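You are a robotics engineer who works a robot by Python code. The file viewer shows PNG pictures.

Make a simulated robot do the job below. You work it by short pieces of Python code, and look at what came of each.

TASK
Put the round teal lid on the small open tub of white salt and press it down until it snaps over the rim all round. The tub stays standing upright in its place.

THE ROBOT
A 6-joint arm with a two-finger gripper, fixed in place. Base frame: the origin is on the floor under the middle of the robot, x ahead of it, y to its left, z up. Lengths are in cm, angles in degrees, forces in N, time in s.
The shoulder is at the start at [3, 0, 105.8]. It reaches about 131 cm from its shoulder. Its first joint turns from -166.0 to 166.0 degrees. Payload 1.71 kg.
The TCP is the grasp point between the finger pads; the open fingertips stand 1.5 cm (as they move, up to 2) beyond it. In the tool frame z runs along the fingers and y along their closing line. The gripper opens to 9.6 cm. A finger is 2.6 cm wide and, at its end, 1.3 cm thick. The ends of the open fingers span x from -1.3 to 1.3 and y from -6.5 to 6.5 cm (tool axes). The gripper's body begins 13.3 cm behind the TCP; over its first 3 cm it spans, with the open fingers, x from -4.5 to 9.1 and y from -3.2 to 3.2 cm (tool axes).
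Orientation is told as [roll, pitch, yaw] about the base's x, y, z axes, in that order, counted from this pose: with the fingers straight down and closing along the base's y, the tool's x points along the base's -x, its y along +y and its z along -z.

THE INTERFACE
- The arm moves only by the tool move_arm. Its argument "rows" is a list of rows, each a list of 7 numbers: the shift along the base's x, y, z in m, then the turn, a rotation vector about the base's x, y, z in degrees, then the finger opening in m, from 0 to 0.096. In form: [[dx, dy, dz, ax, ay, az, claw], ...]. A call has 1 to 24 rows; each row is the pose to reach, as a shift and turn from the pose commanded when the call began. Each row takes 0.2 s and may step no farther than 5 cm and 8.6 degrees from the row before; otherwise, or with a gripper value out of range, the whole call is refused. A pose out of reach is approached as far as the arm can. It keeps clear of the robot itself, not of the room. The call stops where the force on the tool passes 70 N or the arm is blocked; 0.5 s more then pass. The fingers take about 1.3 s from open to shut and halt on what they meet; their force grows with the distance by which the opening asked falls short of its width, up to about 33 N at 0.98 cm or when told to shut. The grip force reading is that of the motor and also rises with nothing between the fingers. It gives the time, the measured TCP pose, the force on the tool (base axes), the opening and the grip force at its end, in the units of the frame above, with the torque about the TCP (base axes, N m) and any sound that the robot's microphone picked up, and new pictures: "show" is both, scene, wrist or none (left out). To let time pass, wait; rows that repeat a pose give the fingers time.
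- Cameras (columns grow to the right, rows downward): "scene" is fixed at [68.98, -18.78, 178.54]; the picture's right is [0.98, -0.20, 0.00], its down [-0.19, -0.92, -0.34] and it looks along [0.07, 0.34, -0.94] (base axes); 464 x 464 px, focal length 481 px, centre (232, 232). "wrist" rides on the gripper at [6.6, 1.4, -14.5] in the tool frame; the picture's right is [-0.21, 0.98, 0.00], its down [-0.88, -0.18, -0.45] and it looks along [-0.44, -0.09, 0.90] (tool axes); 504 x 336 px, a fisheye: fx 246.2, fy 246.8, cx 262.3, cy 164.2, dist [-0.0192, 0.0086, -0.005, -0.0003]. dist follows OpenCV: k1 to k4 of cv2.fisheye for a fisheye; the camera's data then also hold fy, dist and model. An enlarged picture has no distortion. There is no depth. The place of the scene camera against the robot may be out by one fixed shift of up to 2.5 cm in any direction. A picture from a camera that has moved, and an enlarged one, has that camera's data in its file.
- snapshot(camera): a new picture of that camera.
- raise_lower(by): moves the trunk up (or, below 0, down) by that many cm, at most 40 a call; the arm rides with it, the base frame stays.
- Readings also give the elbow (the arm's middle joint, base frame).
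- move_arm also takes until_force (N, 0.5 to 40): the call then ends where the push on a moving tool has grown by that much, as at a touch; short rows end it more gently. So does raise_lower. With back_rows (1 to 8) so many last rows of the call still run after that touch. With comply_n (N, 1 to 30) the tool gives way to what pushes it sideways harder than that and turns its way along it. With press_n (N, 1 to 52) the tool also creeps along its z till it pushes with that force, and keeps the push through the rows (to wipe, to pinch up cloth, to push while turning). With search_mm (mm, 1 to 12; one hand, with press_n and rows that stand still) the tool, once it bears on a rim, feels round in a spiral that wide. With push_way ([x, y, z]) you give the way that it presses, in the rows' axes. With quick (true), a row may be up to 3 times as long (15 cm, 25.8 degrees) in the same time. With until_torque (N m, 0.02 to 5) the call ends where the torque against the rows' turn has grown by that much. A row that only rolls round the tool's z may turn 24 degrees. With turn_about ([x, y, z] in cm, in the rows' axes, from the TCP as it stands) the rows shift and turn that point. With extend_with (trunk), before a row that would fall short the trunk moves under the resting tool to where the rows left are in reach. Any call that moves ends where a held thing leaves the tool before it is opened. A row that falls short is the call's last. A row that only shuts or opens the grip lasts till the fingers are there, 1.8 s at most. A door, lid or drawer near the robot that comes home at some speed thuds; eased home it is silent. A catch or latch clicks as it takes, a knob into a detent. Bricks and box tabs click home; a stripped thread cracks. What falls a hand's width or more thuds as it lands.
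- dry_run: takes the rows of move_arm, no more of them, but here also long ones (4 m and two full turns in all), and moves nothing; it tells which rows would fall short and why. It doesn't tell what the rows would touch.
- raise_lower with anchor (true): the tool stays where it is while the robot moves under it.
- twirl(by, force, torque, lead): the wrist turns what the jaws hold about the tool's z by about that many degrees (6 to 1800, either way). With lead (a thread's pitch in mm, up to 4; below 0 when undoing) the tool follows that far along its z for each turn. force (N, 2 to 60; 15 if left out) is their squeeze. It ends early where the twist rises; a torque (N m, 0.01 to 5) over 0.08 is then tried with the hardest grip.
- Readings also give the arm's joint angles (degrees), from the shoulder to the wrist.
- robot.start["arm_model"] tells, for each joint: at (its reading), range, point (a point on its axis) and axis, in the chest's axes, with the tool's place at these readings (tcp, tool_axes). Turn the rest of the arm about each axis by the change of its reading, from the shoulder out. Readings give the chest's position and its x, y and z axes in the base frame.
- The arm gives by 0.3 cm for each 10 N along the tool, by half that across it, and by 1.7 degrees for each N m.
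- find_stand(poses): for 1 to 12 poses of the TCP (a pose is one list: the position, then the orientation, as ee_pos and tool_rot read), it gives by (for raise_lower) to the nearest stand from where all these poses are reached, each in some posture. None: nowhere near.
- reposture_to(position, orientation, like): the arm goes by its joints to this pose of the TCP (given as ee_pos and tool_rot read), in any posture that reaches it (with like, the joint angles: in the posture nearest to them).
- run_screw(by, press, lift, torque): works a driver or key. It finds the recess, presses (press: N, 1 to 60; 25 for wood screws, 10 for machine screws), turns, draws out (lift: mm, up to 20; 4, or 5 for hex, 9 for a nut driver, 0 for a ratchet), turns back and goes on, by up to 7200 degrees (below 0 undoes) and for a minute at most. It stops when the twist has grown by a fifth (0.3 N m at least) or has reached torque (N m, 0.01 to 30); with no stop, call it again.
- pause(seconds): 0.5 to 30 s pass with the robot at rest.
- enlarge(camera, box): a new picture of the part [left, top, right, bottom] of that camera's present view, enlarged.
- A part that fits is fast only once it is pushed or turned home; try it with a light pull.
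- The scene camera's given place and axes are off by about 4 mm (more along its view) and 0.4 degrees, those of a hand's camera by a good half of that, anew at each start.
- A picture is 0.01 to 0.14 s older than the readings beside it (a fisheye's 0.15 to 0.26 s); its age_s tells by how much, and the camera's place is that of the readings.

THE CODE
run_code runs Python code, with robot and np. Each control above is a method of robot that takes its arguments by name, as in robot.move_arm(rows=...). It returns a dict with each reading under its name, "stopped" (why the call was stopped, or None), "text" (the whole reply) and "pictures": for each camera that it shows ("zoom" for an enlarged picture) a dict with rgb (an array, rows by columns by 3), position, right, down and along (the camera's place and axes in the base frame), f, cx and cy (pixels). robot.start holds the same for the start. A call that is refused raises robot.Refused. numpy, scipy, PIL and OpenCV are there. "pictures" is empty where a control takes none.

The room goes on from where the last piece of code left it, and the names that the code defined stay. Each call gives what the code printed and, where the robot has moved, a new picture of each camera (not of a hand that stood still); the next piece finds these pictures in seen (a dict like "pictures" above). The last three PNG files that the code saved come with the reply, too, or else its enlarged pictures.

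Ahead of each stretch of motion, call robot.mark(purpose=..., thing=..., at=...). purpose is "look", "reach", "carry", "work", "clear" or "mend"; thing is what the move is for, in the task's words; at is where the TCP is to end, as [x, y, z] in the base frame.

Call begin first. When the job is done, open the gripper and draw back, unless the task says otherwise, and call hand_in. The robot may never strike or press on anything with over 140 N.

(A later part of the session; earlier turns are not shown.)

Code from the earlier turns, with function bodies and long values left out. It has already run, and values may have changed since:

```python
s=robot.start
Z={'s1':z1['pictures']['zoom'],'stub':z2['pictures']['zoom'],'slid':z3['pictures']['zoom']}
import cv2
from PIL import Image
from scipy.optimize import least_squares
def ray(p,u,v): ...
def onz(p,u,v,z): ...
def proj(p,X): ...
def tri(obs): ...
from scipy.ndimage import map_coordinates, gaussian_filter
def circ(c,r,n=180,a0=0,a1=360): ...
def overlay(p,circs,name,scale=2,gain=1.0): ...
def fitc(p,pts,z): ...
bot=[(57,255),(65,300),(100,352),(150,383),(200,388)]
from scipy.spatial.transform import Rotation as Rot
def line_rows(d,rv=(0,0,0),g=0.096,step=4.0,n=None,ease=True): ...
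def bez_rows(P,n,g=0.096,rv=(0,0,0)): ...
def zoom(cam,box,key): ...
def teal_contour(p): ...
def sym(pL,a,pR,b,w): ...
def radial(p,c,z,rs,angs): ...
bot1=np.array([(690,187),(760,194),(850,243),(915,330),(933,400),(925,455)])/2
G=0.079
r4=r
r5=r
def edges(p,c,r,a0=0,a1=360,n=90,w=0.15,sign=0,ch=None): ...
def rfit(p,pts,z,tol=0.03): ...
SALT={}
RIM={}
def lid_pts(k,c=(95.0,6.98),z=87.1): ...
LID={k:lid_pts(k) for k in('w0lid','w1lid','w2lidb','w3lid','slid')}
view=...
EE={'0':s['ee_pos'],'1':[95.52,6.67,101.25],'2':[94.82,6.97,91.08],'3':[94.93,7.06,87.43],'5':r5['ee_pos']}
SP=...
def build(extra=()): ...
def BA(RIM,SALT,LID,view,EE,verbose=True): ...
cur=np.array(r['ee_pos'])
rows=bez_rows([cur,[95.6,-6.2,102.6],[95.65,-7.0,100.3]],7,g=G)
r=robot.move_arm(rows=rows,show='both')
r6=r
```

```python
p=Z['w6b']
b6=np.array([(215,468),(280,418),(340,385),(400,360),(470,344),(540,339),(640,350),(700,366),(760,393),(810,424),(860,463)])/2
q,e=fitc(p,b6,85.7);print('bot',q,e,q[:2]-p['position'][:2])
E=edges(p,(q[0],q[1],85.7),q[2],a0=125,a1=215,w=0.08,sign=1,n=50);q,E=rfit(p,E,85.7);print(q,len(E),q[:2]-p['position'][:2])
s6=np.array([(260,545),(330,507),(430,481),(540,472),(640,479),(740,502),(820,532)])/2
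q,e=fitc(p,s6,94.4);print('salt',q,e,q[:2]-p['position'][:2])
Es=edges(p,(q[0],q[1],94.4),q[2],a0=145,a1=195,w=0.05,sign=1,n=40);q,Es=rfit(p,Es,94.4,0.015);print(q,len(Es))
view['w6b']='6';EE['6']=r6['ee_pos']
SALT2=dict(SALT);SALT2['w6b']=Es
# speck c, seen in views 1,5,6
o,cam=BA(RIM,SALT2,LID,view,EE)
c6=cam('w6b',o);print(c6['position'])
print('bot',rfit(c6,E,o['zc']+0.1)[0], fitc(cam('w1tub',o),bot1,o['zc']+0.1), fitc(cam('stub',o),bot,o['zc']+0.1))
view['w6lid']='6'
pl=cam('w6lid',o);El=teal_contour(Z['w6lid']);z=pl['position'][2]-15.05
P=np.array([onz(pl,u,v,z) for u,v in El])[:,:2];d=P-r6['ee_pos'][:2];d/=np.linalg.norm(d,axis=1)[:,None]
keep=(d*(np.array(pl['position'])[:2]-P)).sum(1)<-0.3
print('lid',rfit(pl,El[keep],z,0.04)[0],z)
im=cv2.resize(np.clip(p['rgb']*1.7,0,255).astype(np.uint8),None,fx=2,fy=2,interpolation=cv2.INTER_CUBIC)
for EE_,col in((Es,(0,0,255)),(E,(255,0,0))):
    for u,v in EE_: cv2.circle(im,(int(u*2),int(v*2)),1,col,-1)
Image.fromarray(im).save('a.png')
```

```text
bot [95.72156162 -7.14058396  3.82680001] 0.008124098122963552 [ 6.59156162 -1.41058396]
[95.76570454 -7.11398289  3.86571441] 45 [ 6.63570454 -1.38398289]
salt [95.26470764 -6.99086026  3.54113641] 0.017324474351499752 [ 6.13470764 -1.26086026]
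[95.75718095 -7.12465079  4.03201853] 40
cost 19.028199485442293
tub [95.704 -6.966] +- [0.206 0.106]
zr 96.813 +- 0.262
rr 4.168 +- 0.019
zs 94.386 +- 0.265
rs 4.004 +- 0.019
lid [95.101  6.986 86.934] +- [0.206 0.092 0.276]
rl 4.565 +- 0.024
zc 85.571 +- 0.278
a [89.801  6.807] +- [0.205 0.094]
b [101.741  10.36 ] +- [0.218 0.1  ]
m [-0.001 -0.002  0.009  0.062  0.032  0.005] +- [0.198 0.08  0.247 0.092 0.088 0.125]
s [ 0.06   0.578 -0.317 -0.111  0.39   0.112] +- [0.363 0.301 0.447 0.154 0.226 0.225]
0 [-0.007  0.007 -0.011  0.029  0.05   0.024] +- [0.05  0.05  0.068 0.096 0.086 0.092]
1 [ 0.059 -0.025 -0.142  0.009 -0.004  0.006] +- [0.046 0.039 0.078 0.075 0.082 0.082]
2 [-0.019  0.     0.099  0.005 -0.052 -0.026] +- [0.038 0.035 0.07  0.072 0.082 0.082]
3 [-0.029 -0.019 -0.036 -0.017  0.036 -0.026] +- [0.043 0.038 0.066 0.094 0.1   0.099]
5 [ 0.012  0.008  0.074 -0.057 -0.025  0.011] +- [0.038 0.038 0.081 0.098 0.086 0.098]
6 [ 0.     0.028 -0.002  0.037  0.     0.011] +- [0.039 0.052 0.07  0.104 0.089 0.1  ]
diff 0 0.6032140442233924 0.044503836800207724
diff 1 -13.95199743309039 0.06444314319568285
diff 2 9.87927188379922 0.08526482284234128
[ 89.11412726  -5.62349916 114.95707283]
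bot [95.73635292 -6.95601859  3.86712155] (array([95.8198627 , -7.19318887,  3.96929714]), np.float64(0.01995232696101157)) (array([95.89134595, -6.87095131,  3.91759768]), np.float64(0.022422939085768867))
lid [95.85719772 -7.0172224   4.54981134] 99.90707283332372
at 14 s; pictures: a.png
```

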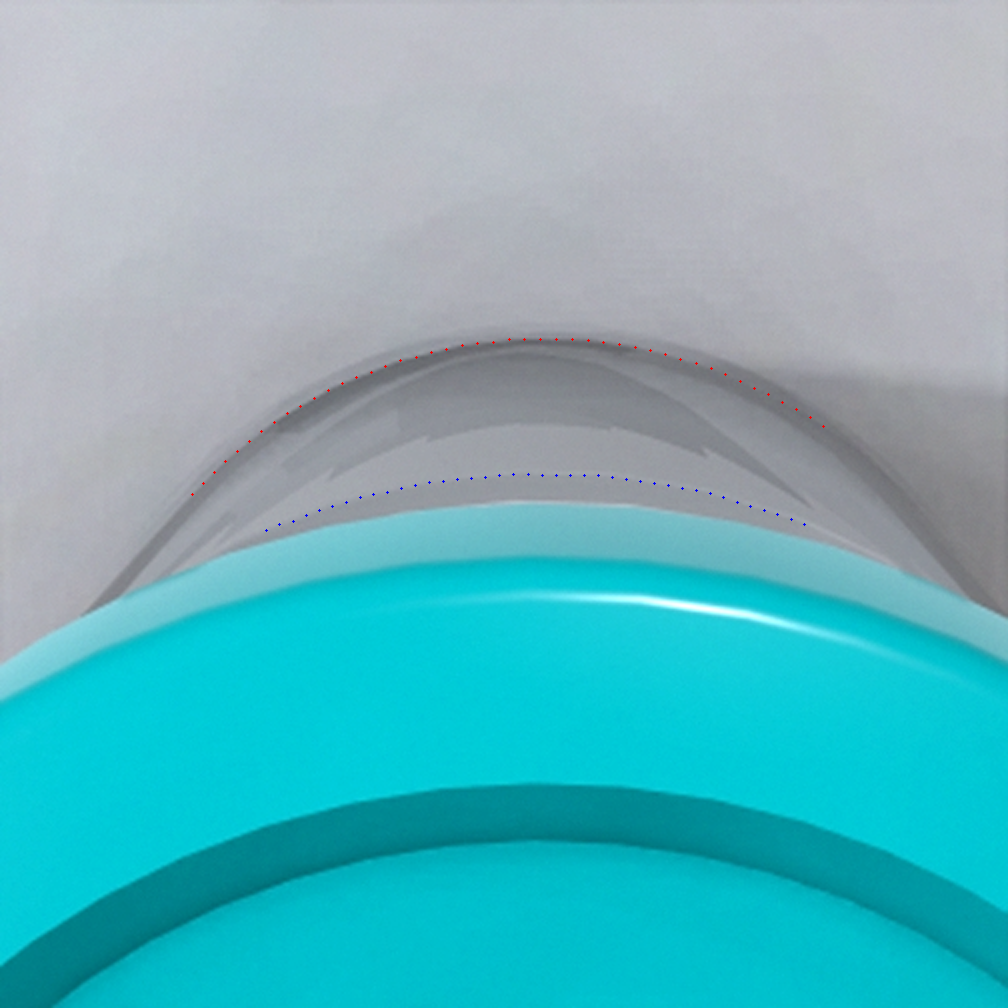

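```python
robot.mark(purpose='carry',thing='round teal lid',at=[95.58,-6.9,97.8])
rows=[[-0.0007,0.0003,-0.004,0,0,0,G],[-0.0013,0.0005,-0.009,0,0,0,G]]+[[-0.0013,0.0005,-z/100,0,0,0,G] for z in np.arange(1.25,3.3,0.25)]
r=robot.move_arm(rows=rows,until_force=6,show='both');print(r['text'])
r7=r
zoom('wrist',[165,55,365,255],'w7lid')
zoom('wrist',[228,62,292,112],'w7b')
zoom('scene',[330,265,410,345],'s7');
```

```text
time: 15.6
ee_pos: [95.59, -6.9, 98.71]
tool_rot: [0.1, 0.0, -0.1]
ft_force: [-0.1, -0.4, 2.1]
wrist_torque: [0.08, -0.01, 0.0]
grip_width: 9.17
grasp_force: 32.9
joint angles: [4.5, 47.8, 0.0, 107.5, 0.2, 89.2, -4.5]
elbow: [40.0, -3.09, 139.13]
joints allow a turn about the tool's z of: [170.0, -160.0]
trunk travel left (down, up): [-22.5, 16.5]
chest position: [1.69, -0.03, 105.6]
chest axes: [[0.9999, 0.0, -0.0158], [0.0, 1.0, 0.0], [0.0158, 0.0, 0.9999]]
stopped in row 7: the force on the tool changed by as much as was asked; the commanded pose now lies on the row's line, as far along as the tool got
w7lid {'position': array([ 88.97,  -5.5 , 113.27]), 'right': array([0.2077, 0.9782, 0.0017]), 'down': array([ 0.8774, -0.1872,  0.4417]), 'along': array([ 0.4324, -0.0903, -0.8972]), 'f': 539.7, 'cx': 244.0, 'cy': 277.8, 'age_s': 0.208}
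w7b {'position': array([ 88.97,  -5.5 , 113.27]), 'right': array([0.2077, 0.9782, 0.0017]), 'down': array([ 0.8774, -0.1872,  0.4417]), 'along': array([ 0.4324, -0.0903, -0.8972]), 'f': 1807.8, 'cx': 270.2, 'cy': 847.9, 'age_s': 0.208}
s7 {'position': array([ 68.98, -18.78, 178.54]), 'right': array([ 0.9795, -0.2013,  0.    ]), 'down': array([-0.1891, -0.9202, -0.3428]), 'along': array([ 0.069 ,  0.3358, -0.9394]), 'f': 2788.7, 'cx': -568.4, 'cy': -191.4, 'age_s': 0.054}
at 16 s; pictures: scene, wrist, 043_zoom.png, 044_zoom.png, 045_zoom.png
```

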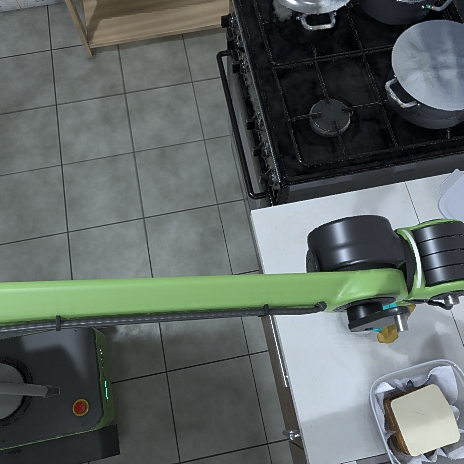

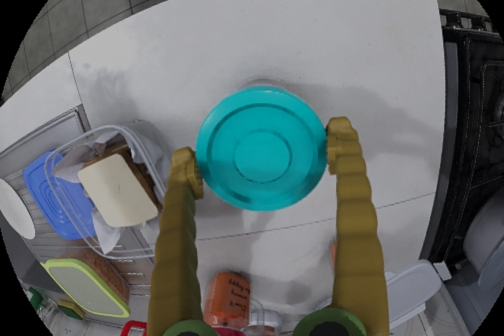

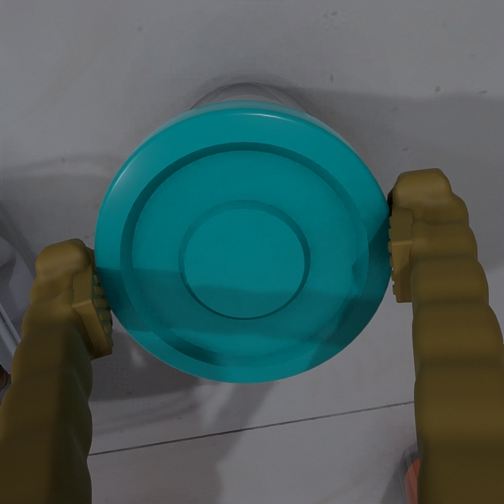

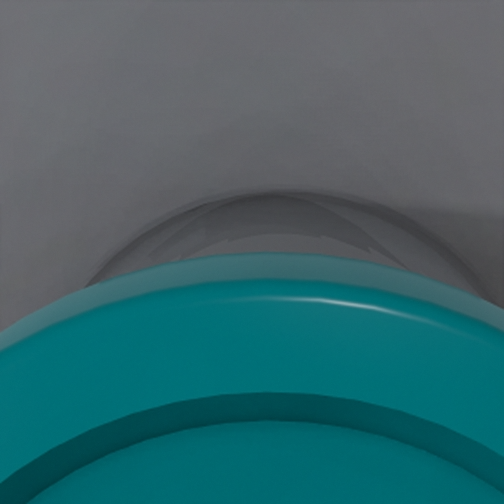

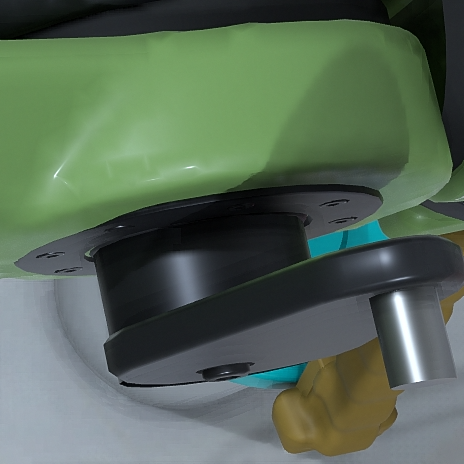

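```python
rp=robot.pause(seconds=0.6);print(rp['text'])
def rel(kb,kl):
    p=Z[kb];pos=p['position']
    E=edges(p,(95.76,-7.0+0*pos[1],85.7),3.87,a0=130,a1=212,w=0.2,sign=1,n=50);q,E=rfit(p,E,85.7)
    P=np.array([onz(p,u,v,85.7) for u,v in E])[:,:2]
    q2=least_squares(lambda c:np.linalg.norm(P-c,axis=1)-3.87,q[:2]).x
    pl=Z[kl];El=teal_contour(pl);z=pos[2]-15.05
    P=np.array([onz(pl,u,v,z) for u,v in El])[:,:2];d=P-P.mean(0);d/=np.linalg.norm(d,axis=1)[:,None]
    keep=(d*(pos[:2]-P)).sum(1)<-0.3
    ql=rfit(pl,El[keep],z,0.04)[0]
    print(kb,'bot',q,len(E),q2,'lid',ql,'tub-lid',q2-ql[:2])
    return E
E6=rel('w6b','w6lid');E7=rel('w7b','w7lid')
im=cv2.resize(np.clip(Z['w7b']['rgb']*1.9,0,255).astype(np.uint8),None,fx=2,fy=2,interpolation=cv2.INTER_CUBIC)
for u,v in E7: cv2.circle(im,(int(u*2),int(v*2)),1,(255,0,0),-1)
Image.fromarray(im).save('a.png')
```

```text
time: 16.2
ee_pos: [95.64, -6.95, 98.72]
tool_rot: [0.2, 0.2, 0.1]
ft_force: [1.3, 0.3, 2.0]
mean force: [0.21, 0.64, 1.53]
wrist_torque: [0.1, 0.03, 0.01]
grip_width: 9.17
grasp_force: 32.1
joint angles: [4.5, 47.9, 0.0, 107.4, 0.2, 89.3, -4.6]
elbow: [39.71, -2.91, 139.22]
trunk travel left (down, up): [-22.5, 16.5]
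chest position: [1.69, -0.02, 105.6]
chest axes: [[0.9999, 0.0, -0.0158], [0.0, 1.0, -0.0001], [0.0158, 0.0001, 0.9999]]
w6b bot [96.04924251 -7.09052345  4.14333042] 40 [95.76029649 -7.03882466] lid [95.88729187 -7.15673884  4.55074564] tub-lid [-0.12699538  0.11791418]
w7b bot [95.74513763 -6.69781484  3.85371035] 41 [95.76180432 -6.69623798] lid [95.71269559 -6.89727285  4.55057691] tub-lid [0.04910873 0.20103487]
at 16 s; pictures: scene, wrist, a.png
```

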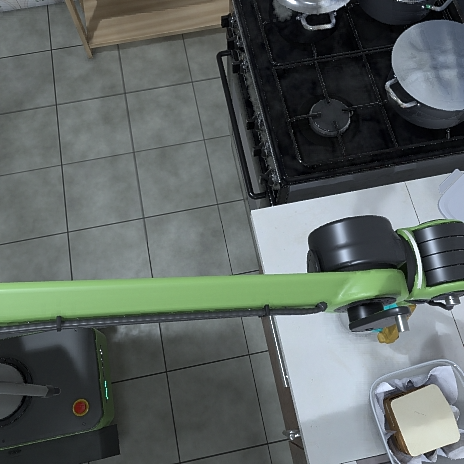

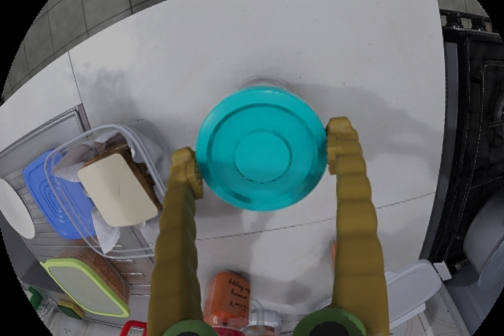

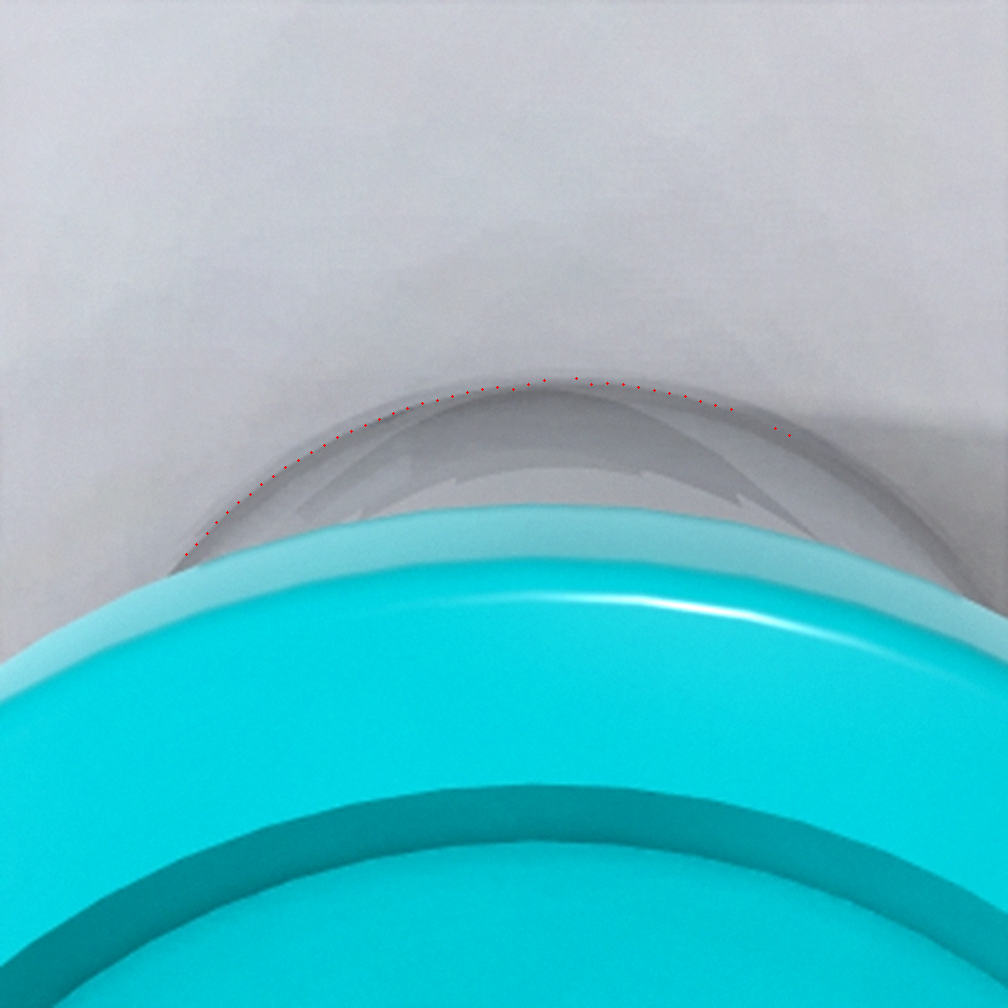

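```python
def plane(p,z,x0,x1,y0,y1,res=0.02):
    xs=np.arange(x0,x1,res);ys=np.arange(y0,y1,res)
    X,Y=np.meshgrid(xs,ys,indexing='ij')
    uv=proj(p,np.stack([X.ravel(),Y.ravel(),z+0*X.ravel()],1))-0.5
    im=p['rgb'].astype(float)
    return np.stack([map_coordinates(im[...,k],[uv[:,1],uv[:,0]],order=1).reshape(X.shape) for k in range(3)],2)
zoom('wrist',[200,55,310,135],'w7tub')
A=plane(Z['w6tub'],85.65,86,96,-14,0,0.015);B=plane(Z['w7tub'],85.65,86,96,-14,0,0.015)
Image.fromarray(np.clip((np.concatenate([A,B],0)-60)*3.5,0,255).astype(np.uint8)).save('a.png')
a=Z['s6']['rgb'][240:440,20:320].astype(float);b=Z['s7']['rgb'][240:440,20:320].astype(float)
Image.fromarray(cv2.resize(np.clip((np.concatenate([a,b],0)-90)*2.8,0,255).astype(np.uint8),None,fx=3,fy=3,interpolation=cv2.INTER_CUBIC)).save('b.png')
print(Z['w7tub']['position'])
```

```text
w7tub {'position': array([ 89.01,  -5.77, 113.27]), 'right': array([0.2047, 0.9788, 0.0017]), 'down': array([ 0.8781, -0.1845,  0.4414]), 'along': array([ 0.4325, -0.0889, -0.8972]), 'f': 1028.5, 'cx': 286.5, 'cy': 563.9, 'age_s': 0.208}
[ 89.01  -5.77 113.27]
at 16 s; pictures: a.png, b.png
```

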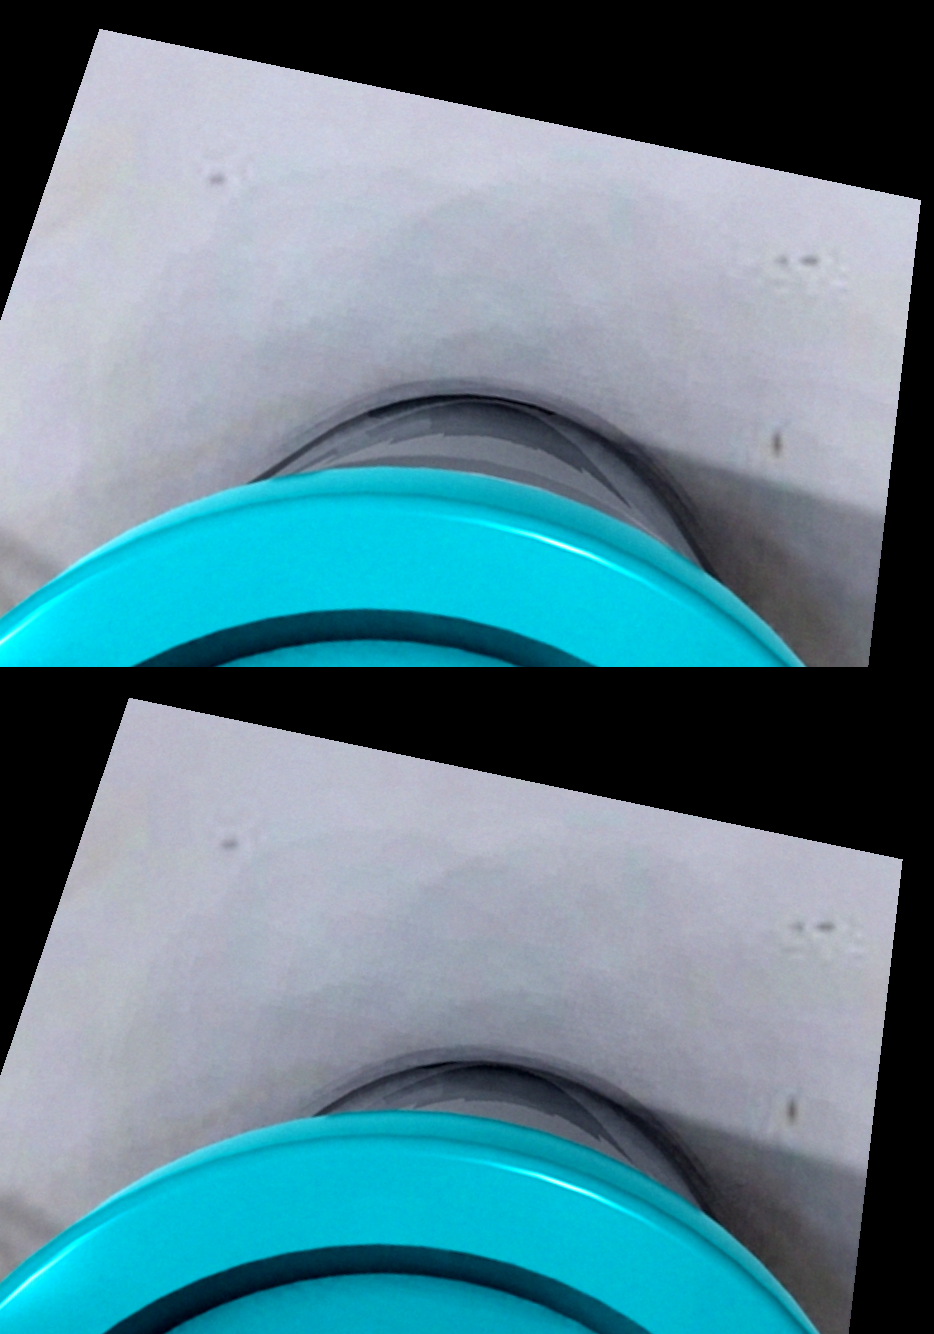

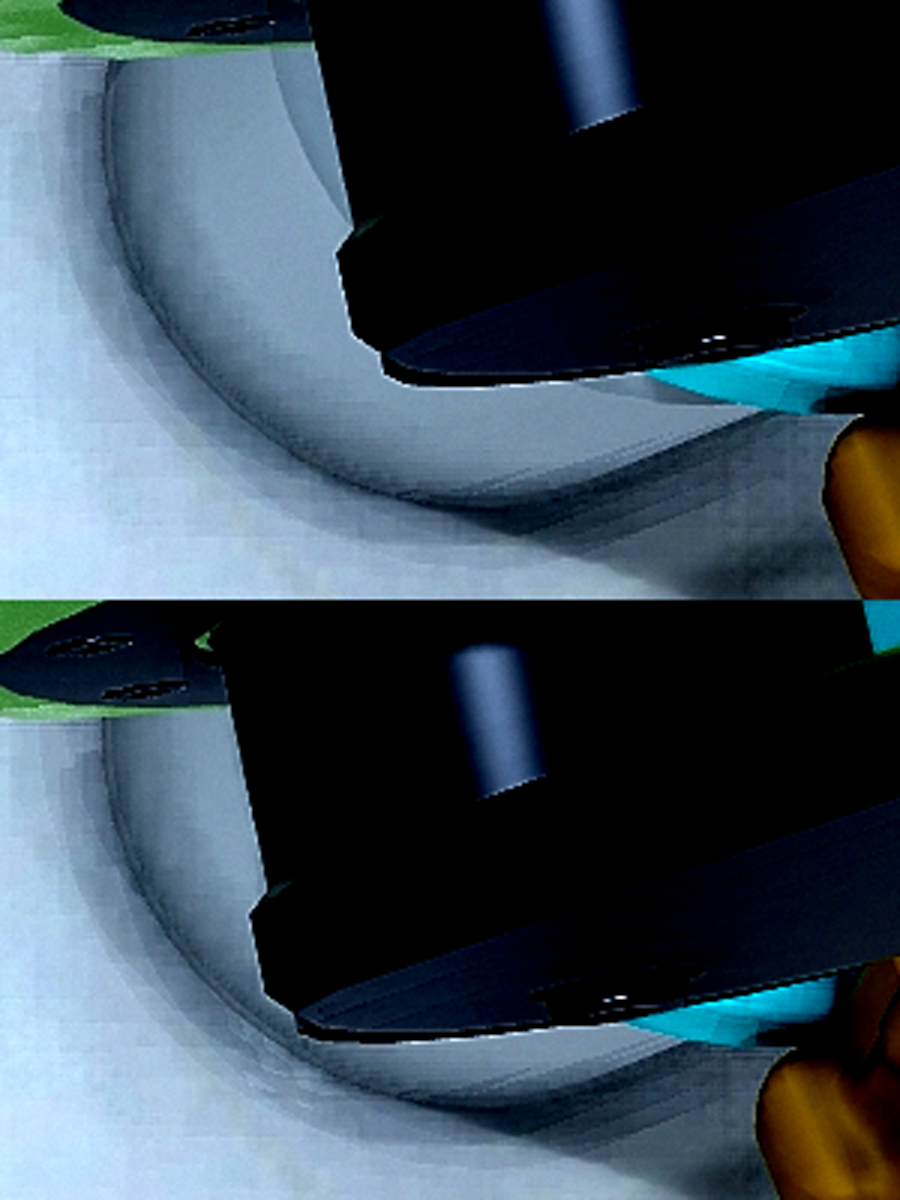

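```python
robot.mark(purpose='carry',thing='round teal lid',at=[95.62,-6.72,97.8])
rows=[[0.0002,0.0012,0.0008,0,0,0,G],[0.0003,0.0021,0.0005,0,0,0,G]]+[[0.0003,0.0021,-z/100,0,0,0,G] for z in np.arange(0.1,1.7,0.2)]
r=robot.move_arm(rows=rows,until_force=7,show='both');print(r['text'])
r8=r
zoom('wrist',[165,55,365,255],'w8lid')
zoom('wrist',[228,62,292,112],'w8b')
zoom('scene',[330,265,410,345],'s8');
E8=rel('w8b','w8lid')
```

```text
time: 18.9
ee_pos: [95.56, -6.77, 97.67]
tool_rot: [0.0, 0.2, -0.1]
ft_force: [0.0, -0.3, 1.5]
wrist_torque: [-0.01, 0.01, 0.03]
grip_width: 9.17
grasp_force: 33.2
joint angles: [4.3, 48.3, 0.0, 108.5, 0.0, 89.3, -4.3]
elbow: [40.24, -2.71, 139.17]
joints allow a turn about the tool's z of: [170.0, -160.0]
trunk travel left (down, up): [-22.5, 16.5]
chest position: [1.69, -0.03, 105.6]
chest axes: [[0.9999, 0.0, -0.0158], [0.0, 1.0, 0.0], [0.0158, 0.0, 0.9999]]
stopped in row 10: the force on the tool changed by as much as was asked; the commanded pose now lies on the row's line, as far along as the tool got
w8lid {'position': array([ 89.05,  -5.48, 112.12]), 'right': array([2.051e-01, 9.788e-01, 4.000e-04]), 'down': array([ 0.8771, -0.184 ,  0.4436]), 'along': array([ 0.4342, -0.0907, -0.8963]), 'f': 539.7, 'cx': 244.0, 'cy': 277.8, 'age_s': 0.193}
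w8b {'position': array([ 89.05,  -5.48, 112.12]), 'right': array([2.051e-01, 9.788e-01, 4.000e-04]), 'down': array([ 0.8771, -0.184 ,  0.4436]), 'along': array([ 0.4342, -0.0907, -0.8963]), 'f': 1807.8, 'cx': 270.2, 'cy': 847.9, 'age_s': 0.193}
s8 {'position': array([ 68.98, -18.78, 178.54]), 'right': array([ 0.9795, -0.2013,  0.    ]), 'down': array([-0.1891, -0.9202, -0.3428]), 'along': array([ 0.069 ,  0.3358, -0.9394]), 'f': 2788.7, 'cx': -568.4, 'cy': -191.4, 'age_s': 0.105}
w8b bot [96.13004583 -6.83641405  4.10836873] 43 [95.87657324 -6.80478605] lid [95.83579376 -6.88876819  4.55785458] tub-lid [0.04077948 0.08398214]
at 19 s; pictures: scene, wrist, 051_zoom.png, 052_zoom.png, 053_zoom.png
```

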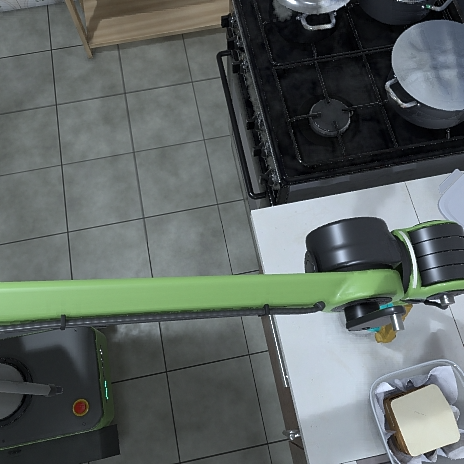

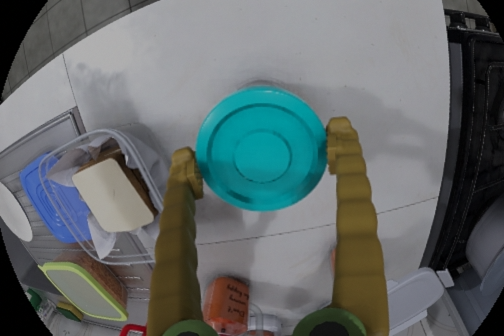

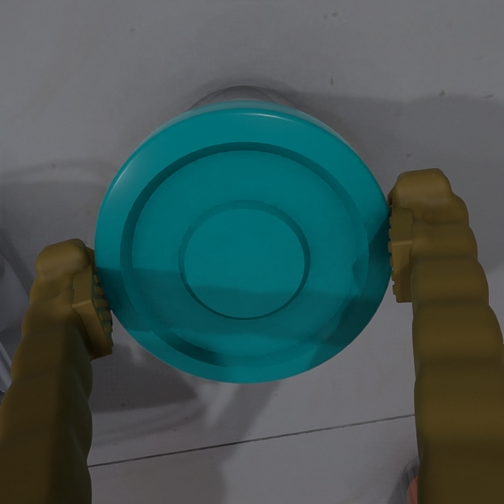

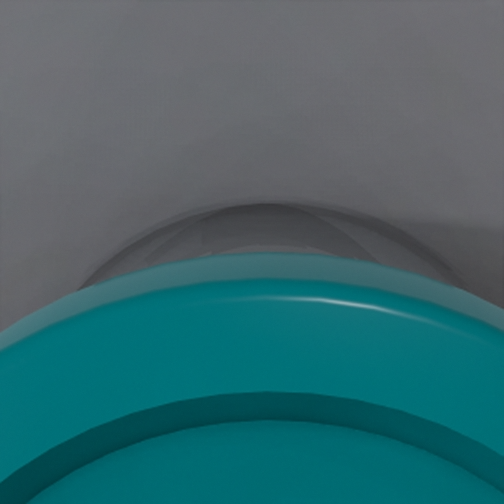

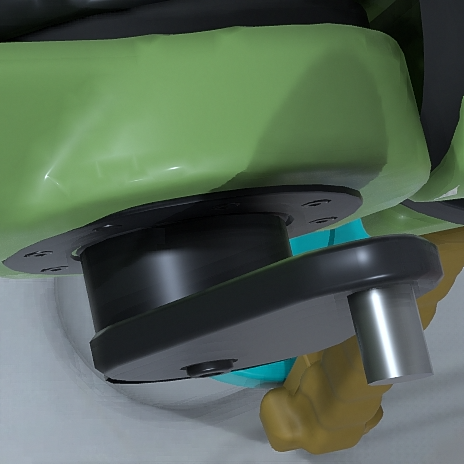

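```python
robot.mark(purpose='work',thing='round teal lid',at=[95.6,-6.77,97.3])
r=robot.move_arm(rows=[[0,0,0,0,0,0,G]]*8,press_n=35,show='both');print(r['text'])
r9=r
zoom('wrist',[165,55,365,255],'w9lid')
zoom('wrist',[228,62,292,112],'w9b')
zoom('scene',[330,265,410,345],'s9');
```

```text
time: 20.6
ee_pos: [95.65, -6.82, 97.39]
tool_rot: [0.0, 0.0, 0.1]
ft_force: [3.4, -0.9, 33.2]
mean force: [2.14, -0.74, 27.93]
wrist_torque: [0.02, 0.0, -0.01]
grip_width: 9.19
grasp_force: 33.6
joint angles: [4.3, 48.6, 0.0, 108.7, 0.0, 89.2, -4.3]
elbow: [40.21, -2.7, 138.78]
joints allow a turn about the tool's z of: [170.0, -160.0]
trunk travel left (down, up): [-22.5, 16.5]
chest position: [1.5, 0.03, 105.74]
chest axes: [[0.9999, 0.0, -0.014], [0.0, 1.0, -0.0001], [0.014, 0.0001, 0.9999]]
heard: snap
w9lid {'position': array([ 88.87,  -5.35, 111.83]), 'right': array([ 2.065e-01,  9.785e-01, -8.000e-04]), 'down': array([ 0.8765, -0.1847,  0.4445]), 'along': array([ 0.4347, -0.0925, -0.8958]), 'f': 539.7, 'cx': 244.0, 'cy': 277.8, 'age_s': 0.177}
w9b {'position': array([ 88.87,  -5.35, 111.83]), 'right': array([ 2.065e-01,  9.785e-01, -8.000e-04]), 'down': array([ 0.8765, -0.1847,  0.4445]), 'along': array([ 0.4347, -0.0925, -0.8958]), 'f': 1807.8, 'cx': 270.2, 'cy': 847.9, 'age_s': 0.177}
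s9 {'position': array([ 68.98, -18.78, 178.54]), 'right': array([ 0.9795, -0.2013,  0.    ]), 'down': array([-0.1891, -0.9202, -0.3428]), 'along': array([ 0.069 ,  0.3358, -0.9394]), 'f': 2788.7, 'cx': -568.4, 'cy': -191.4, 'age_s': 0.056}
at 21 s; pictures: scene, wrist, 056_zoom.png, 057_zoom.png, 058_zoom.png
```

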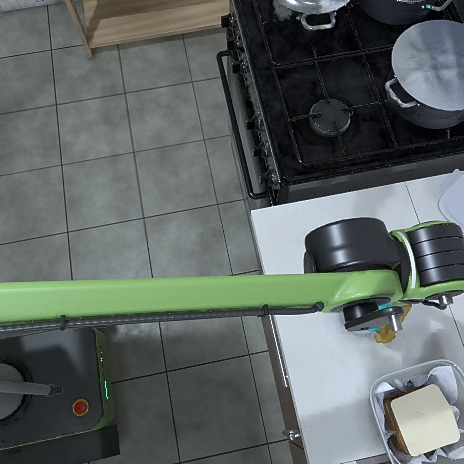

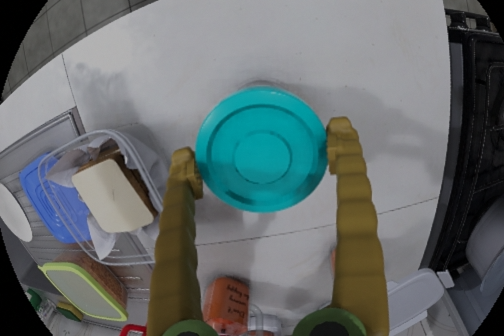

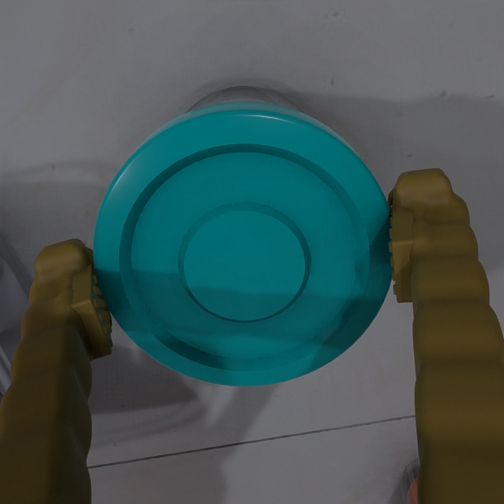

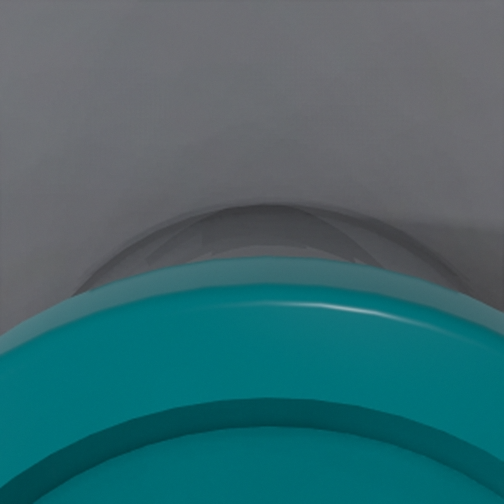

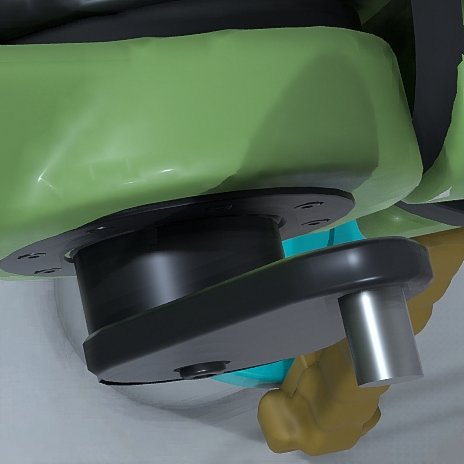

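```python
robot.mark(purpose='clear',thing='round teal lid',at=[95.6,-6.8,97.6])
r=robot.move_arm(rows=[[0,0,0.004,0,0,0,G],[0,0,0.008,0,0,0,G],[0,0,0.0105,0,0,0,G]],show='both');print(r['text'])
r10=r
zoom('wrist',[165,55,365,255],'w10lid')
zoom('wrist',[228,62,292,112],'w10b');
```

```text
time: 21.4
ee_pos: [95.67, -6.81, 97.4]
tool_rot: [0.1, 0.1, 0.1]
ft_force: [-2.9, 0.5, 8.1]
wrist_torque: [0.0, -0.06, 0.04]
grip_width: 9.19
grasp_force: 33.0
joint angles: [4.3, 48.4, 0.0, 108.7, 0.0, 89.2, -4.3]
elbow: [40.21, -2.68, 139.04]
joints allow a turn about the tool's z of: [170.0, -160.0]
trunk travel left (down, up): [-22.5, 16.5]
chest position: [1.62, 0.05, 105.72]
chest axes: [[0.9999, 0.0, -0.0153], [0.0, 1.0, 0.0], [0.0153, 0.0, 0.9999]]
w10lid {'position': array([ 88.91,  -5.35, 111.85]), 'right': array([ 0.2065,  0.9785, -0.001 ]), 'down': array([ 0.8771, -0.1847,  0.4432]), 'along': array([ 0.4334, -0.0924, -0.8965]), 'f': 539.7, 'cx': 244.0, 'cy': 277.8, 'age_s': 0.18}
w10b {'position': array([ 88.91,  -5.35, 111.85]), 'right': array([ 0.2065,  0.9785, -0.001 ]), 'down': array([ 0.8771, -0.1847,  0.4432]), 'along': array([ 0.4334, -0.0924, -0.8965]), 'f': 1807.8, 'cx': 270.2, 'cy': 847.9, 'age_s': 0.18}
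at 21 s; pictures: scene, wrist, 061_zoom.png, 062_zoom.png
```

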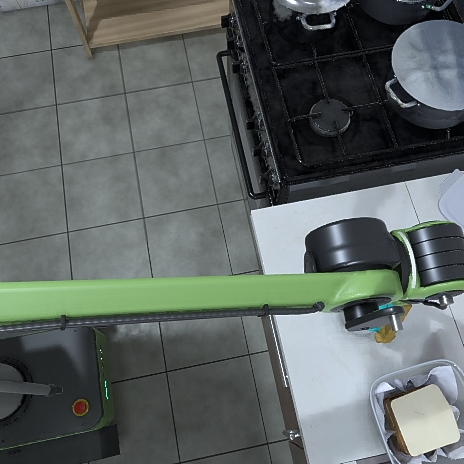

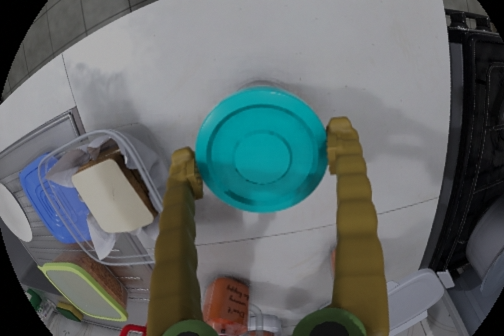

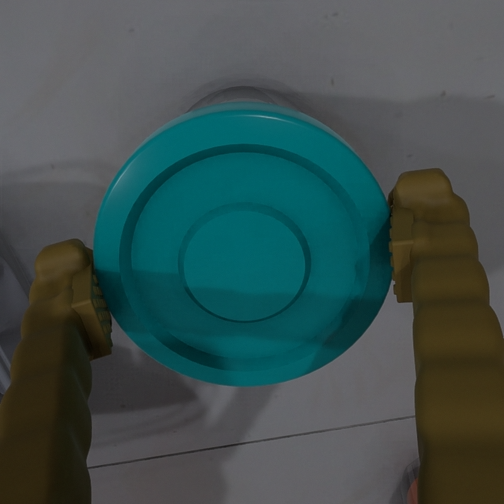

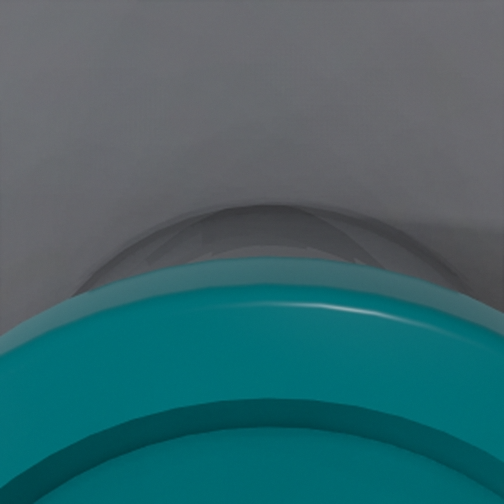

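```python
cur=np.array(r['ee_pos'])
end=np.array([80.0,-3.0,110.0])
robot.mark(purpose='clear',thing='round teal lid',at=[float(x) for x in end])
r=robot.move_arm(rows=[[-0.0003,0,0.003,0,0,0,G],[-0.0003,0,0.003,0,0,0,0.096]]);print(r['text'])
if r['grip_width']>9.5 and r['stopped'] is None:
    cur=np.array(r['ee_pos'])
    rows=bez_rows([cur,cur+[0,0,9],cur+[-3,0.5,12.5],end],11,g=0.096)
    print(np.round(np.array(rows)[:,:3]*100+cur,1).tolist())
    r=robot.move_arm(rows=rows,show='both');print(r['text'])
    zoom('scene',[330,270,408,348],'sF')
```

```text
time: 22.1
ee_pos: [95.64, -6.85, 97.57]
tool_rot: [0.0, 0.1, 0.0]
ft_force: [0.0, 0.9, 0.3]
wrist_torque: [0.02, -0.01, -0.03]
grip_width: 9.6
grasp_force: 0.1
joint angles: [4.3, 48.5, 0.0, 108.5, 0.0, 89.3, -4.3]
elbow: [40.33, -2.85, 138.8]
joints allow a turn about the tool's z of: [170.0, -160.0]
trunk travel left (down, up): [-22.5, 16.5]
chest position: [1.68, 0.02, 105.77]
chest axes: [[0.9999, 0.0, -0.0158], [0.0, 1.0, 0.0], [0.0158, 0.0, 0.9999]]
[[95.6, -6.8, 98.1], [95.6, -6.8, 99.7], [95.3, -6.8, 101.9], [94.5, -6.6, 104.6], [92.6, -6.2, 107.1], [89.9, -5.5, 108.7], [86.9, -4.8, 109.5], [84.2, -4.1, 109.9], [82.0, -3.5, 110.0], [80.5, -3.1, 110.0], [80.0, -3.0, 110.0]]
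time: 24.8
ee_pos: [80.06, -3.08, 110.06]
tool_rot: [0.0, 0.0, 0.0]
ft_force: [-0.8, -0.3, -0.3]
wrist_torque: [0.02, 0.06, 0.03]
grip_width: 9.6
grasp_force: 0.0
joint angles: [2.3, 25.2, 0.0, 108.4, 0.0, 89.2, -2.4]
elbow: [24.26, -0.86, 151.09]
joints allow a turn about the tool's z of: [170.0, -170.0]
trunk travel left (down, up): [-22.5, 16.5]
chest position: [1.68, 0.03, 105.78]
chest axes: [[0.9999, 0.0, -0.0158], [0.0, 1.0, -0.0001], [0.0158, 0.0001, 0.9999]]
sF {'position': array([ 68.98, -18.78, 178.54]), 'right': array([ 0.9795, -0.2013,  0.    ]), 'down': array([-0.1891, -0.9202, -0.3428]), 'along': array([ 0.069 ,  0.3358, -0.9394]), 'f': 2860.2, 'cx': -583.0, 'cy': -226.1, 'age_s': 0.111}
at 25 s; pictures: scene, wrist, 066_zoom.png
```

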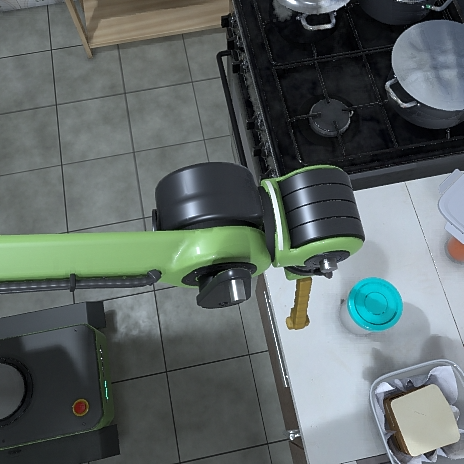

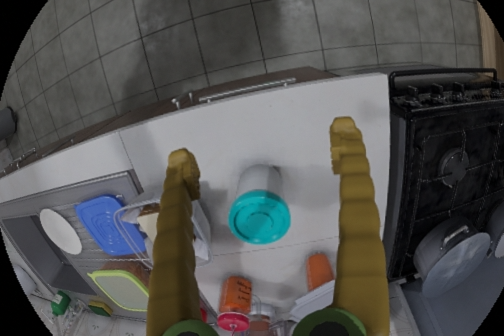

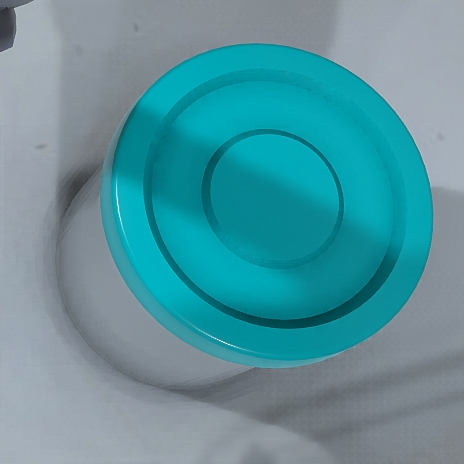

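```python
zoom('wrist',[212,155,308,251],'wF')
view['sF']='s'
for k,p in (('sF',cam('sF',o)),('wF',Z['wF'])):
    E=teal_contour(Z[k])
    for z in (96.7,97.0,97.3):
        P=np.array([onz(p,u,v,z) for u,v in E])[:,:2];d=P-P.mean(0);d/=np.linalg.norm(d,axis=1)[:,None]
        v=np.array(p['position'])[:2]-P;v/=np.linalg.norm(v,axis=1)[:,None]
        keep=(d*v).sum(1)<-0.05
        print(k,z,fitc(p,E[keep],z))
print('rim',o['tub'],o['zr'],'lid on counter top',o['lid'][2],'counter',o['zc'])
p=dict(cam('sF',o),rgb=Z['sF']['rgb'])
overlay(p,[(circ([*o['tub'],96.95],4.565,90),(255,0,0)),(circ([*o['tub'],95.6],4.565,50,130,290),(255,255,0)),(circ([*o['tub'],85.65],3.9,50,130,290),(0,0,255))],'a.png')
overlay(Z['wF'],[],'b.png',gain=1.5)
```

```text
wF {'position': array([ 73.35,  -1.66, 124.5 ]), 'right': array([ 0.2062,  0.9786, -0.0022]), 'down': array([ 0.8774, -0.1838,  0.4431]), 'along': array([ 0.4332, -0.0933, -0.8965]), 'f': 1217.7, 'cx': 264.2, 'cy': 47.4, 'age_s': 0.198}
sF 96.7 (array([95.85702257, -6.90109919,  4.58950674]), np.float64(0.0066471634835556515))
sF 97.0 (array([95.7583358 , -6.94268744,  4.57261756]), np.float64(0.00662270222221828))
sF 97.3 (array([95.65964902, -6.98427569,  4.55572838]), np.float64(0.00659824096022632))
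wF 96.7 (array([96.00867679, -6.89132276,  4.58744726]), np.float64(0.019305832409544976))
wF 97.0 (array([95.7641587 , -6.83486964,  4.53794244]), np.float64(0.01909749609010092))
wF 97.3 (array([95.5196406 , -6.77841651,  4.48843761]), np.float64(0.018889159774346354))
rim [95.70373156 -6.96571666] 96.81304310665584 lid on counter top 86.93377122285662 counter 85.57084952856044
at 25 s; pictures: a.png, b.png
```

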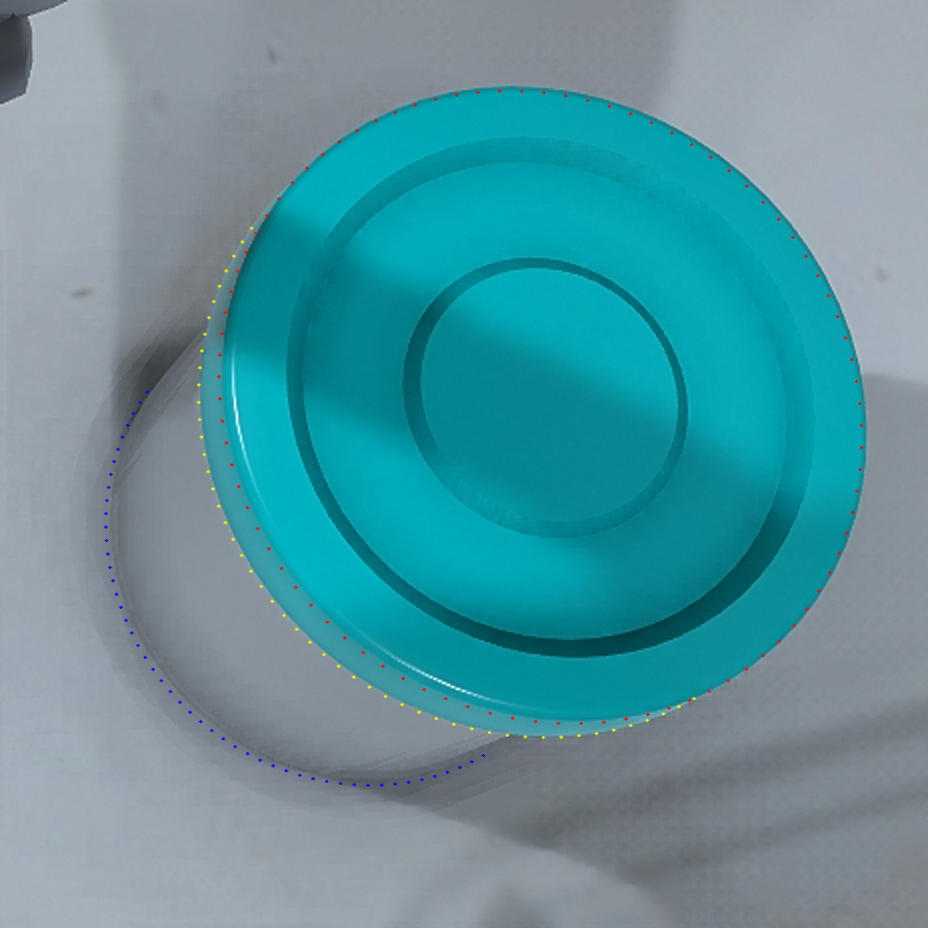

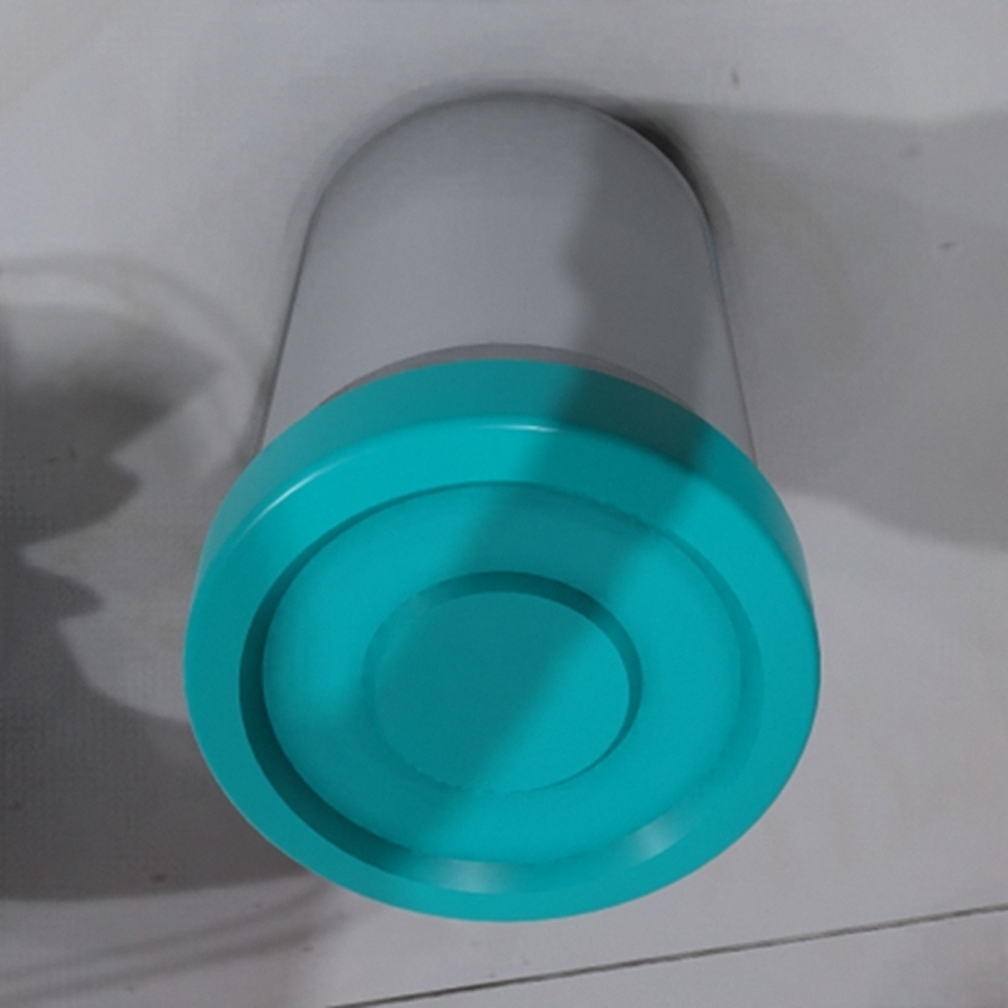

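Request:
hand_in()

```text
Handed in.
```

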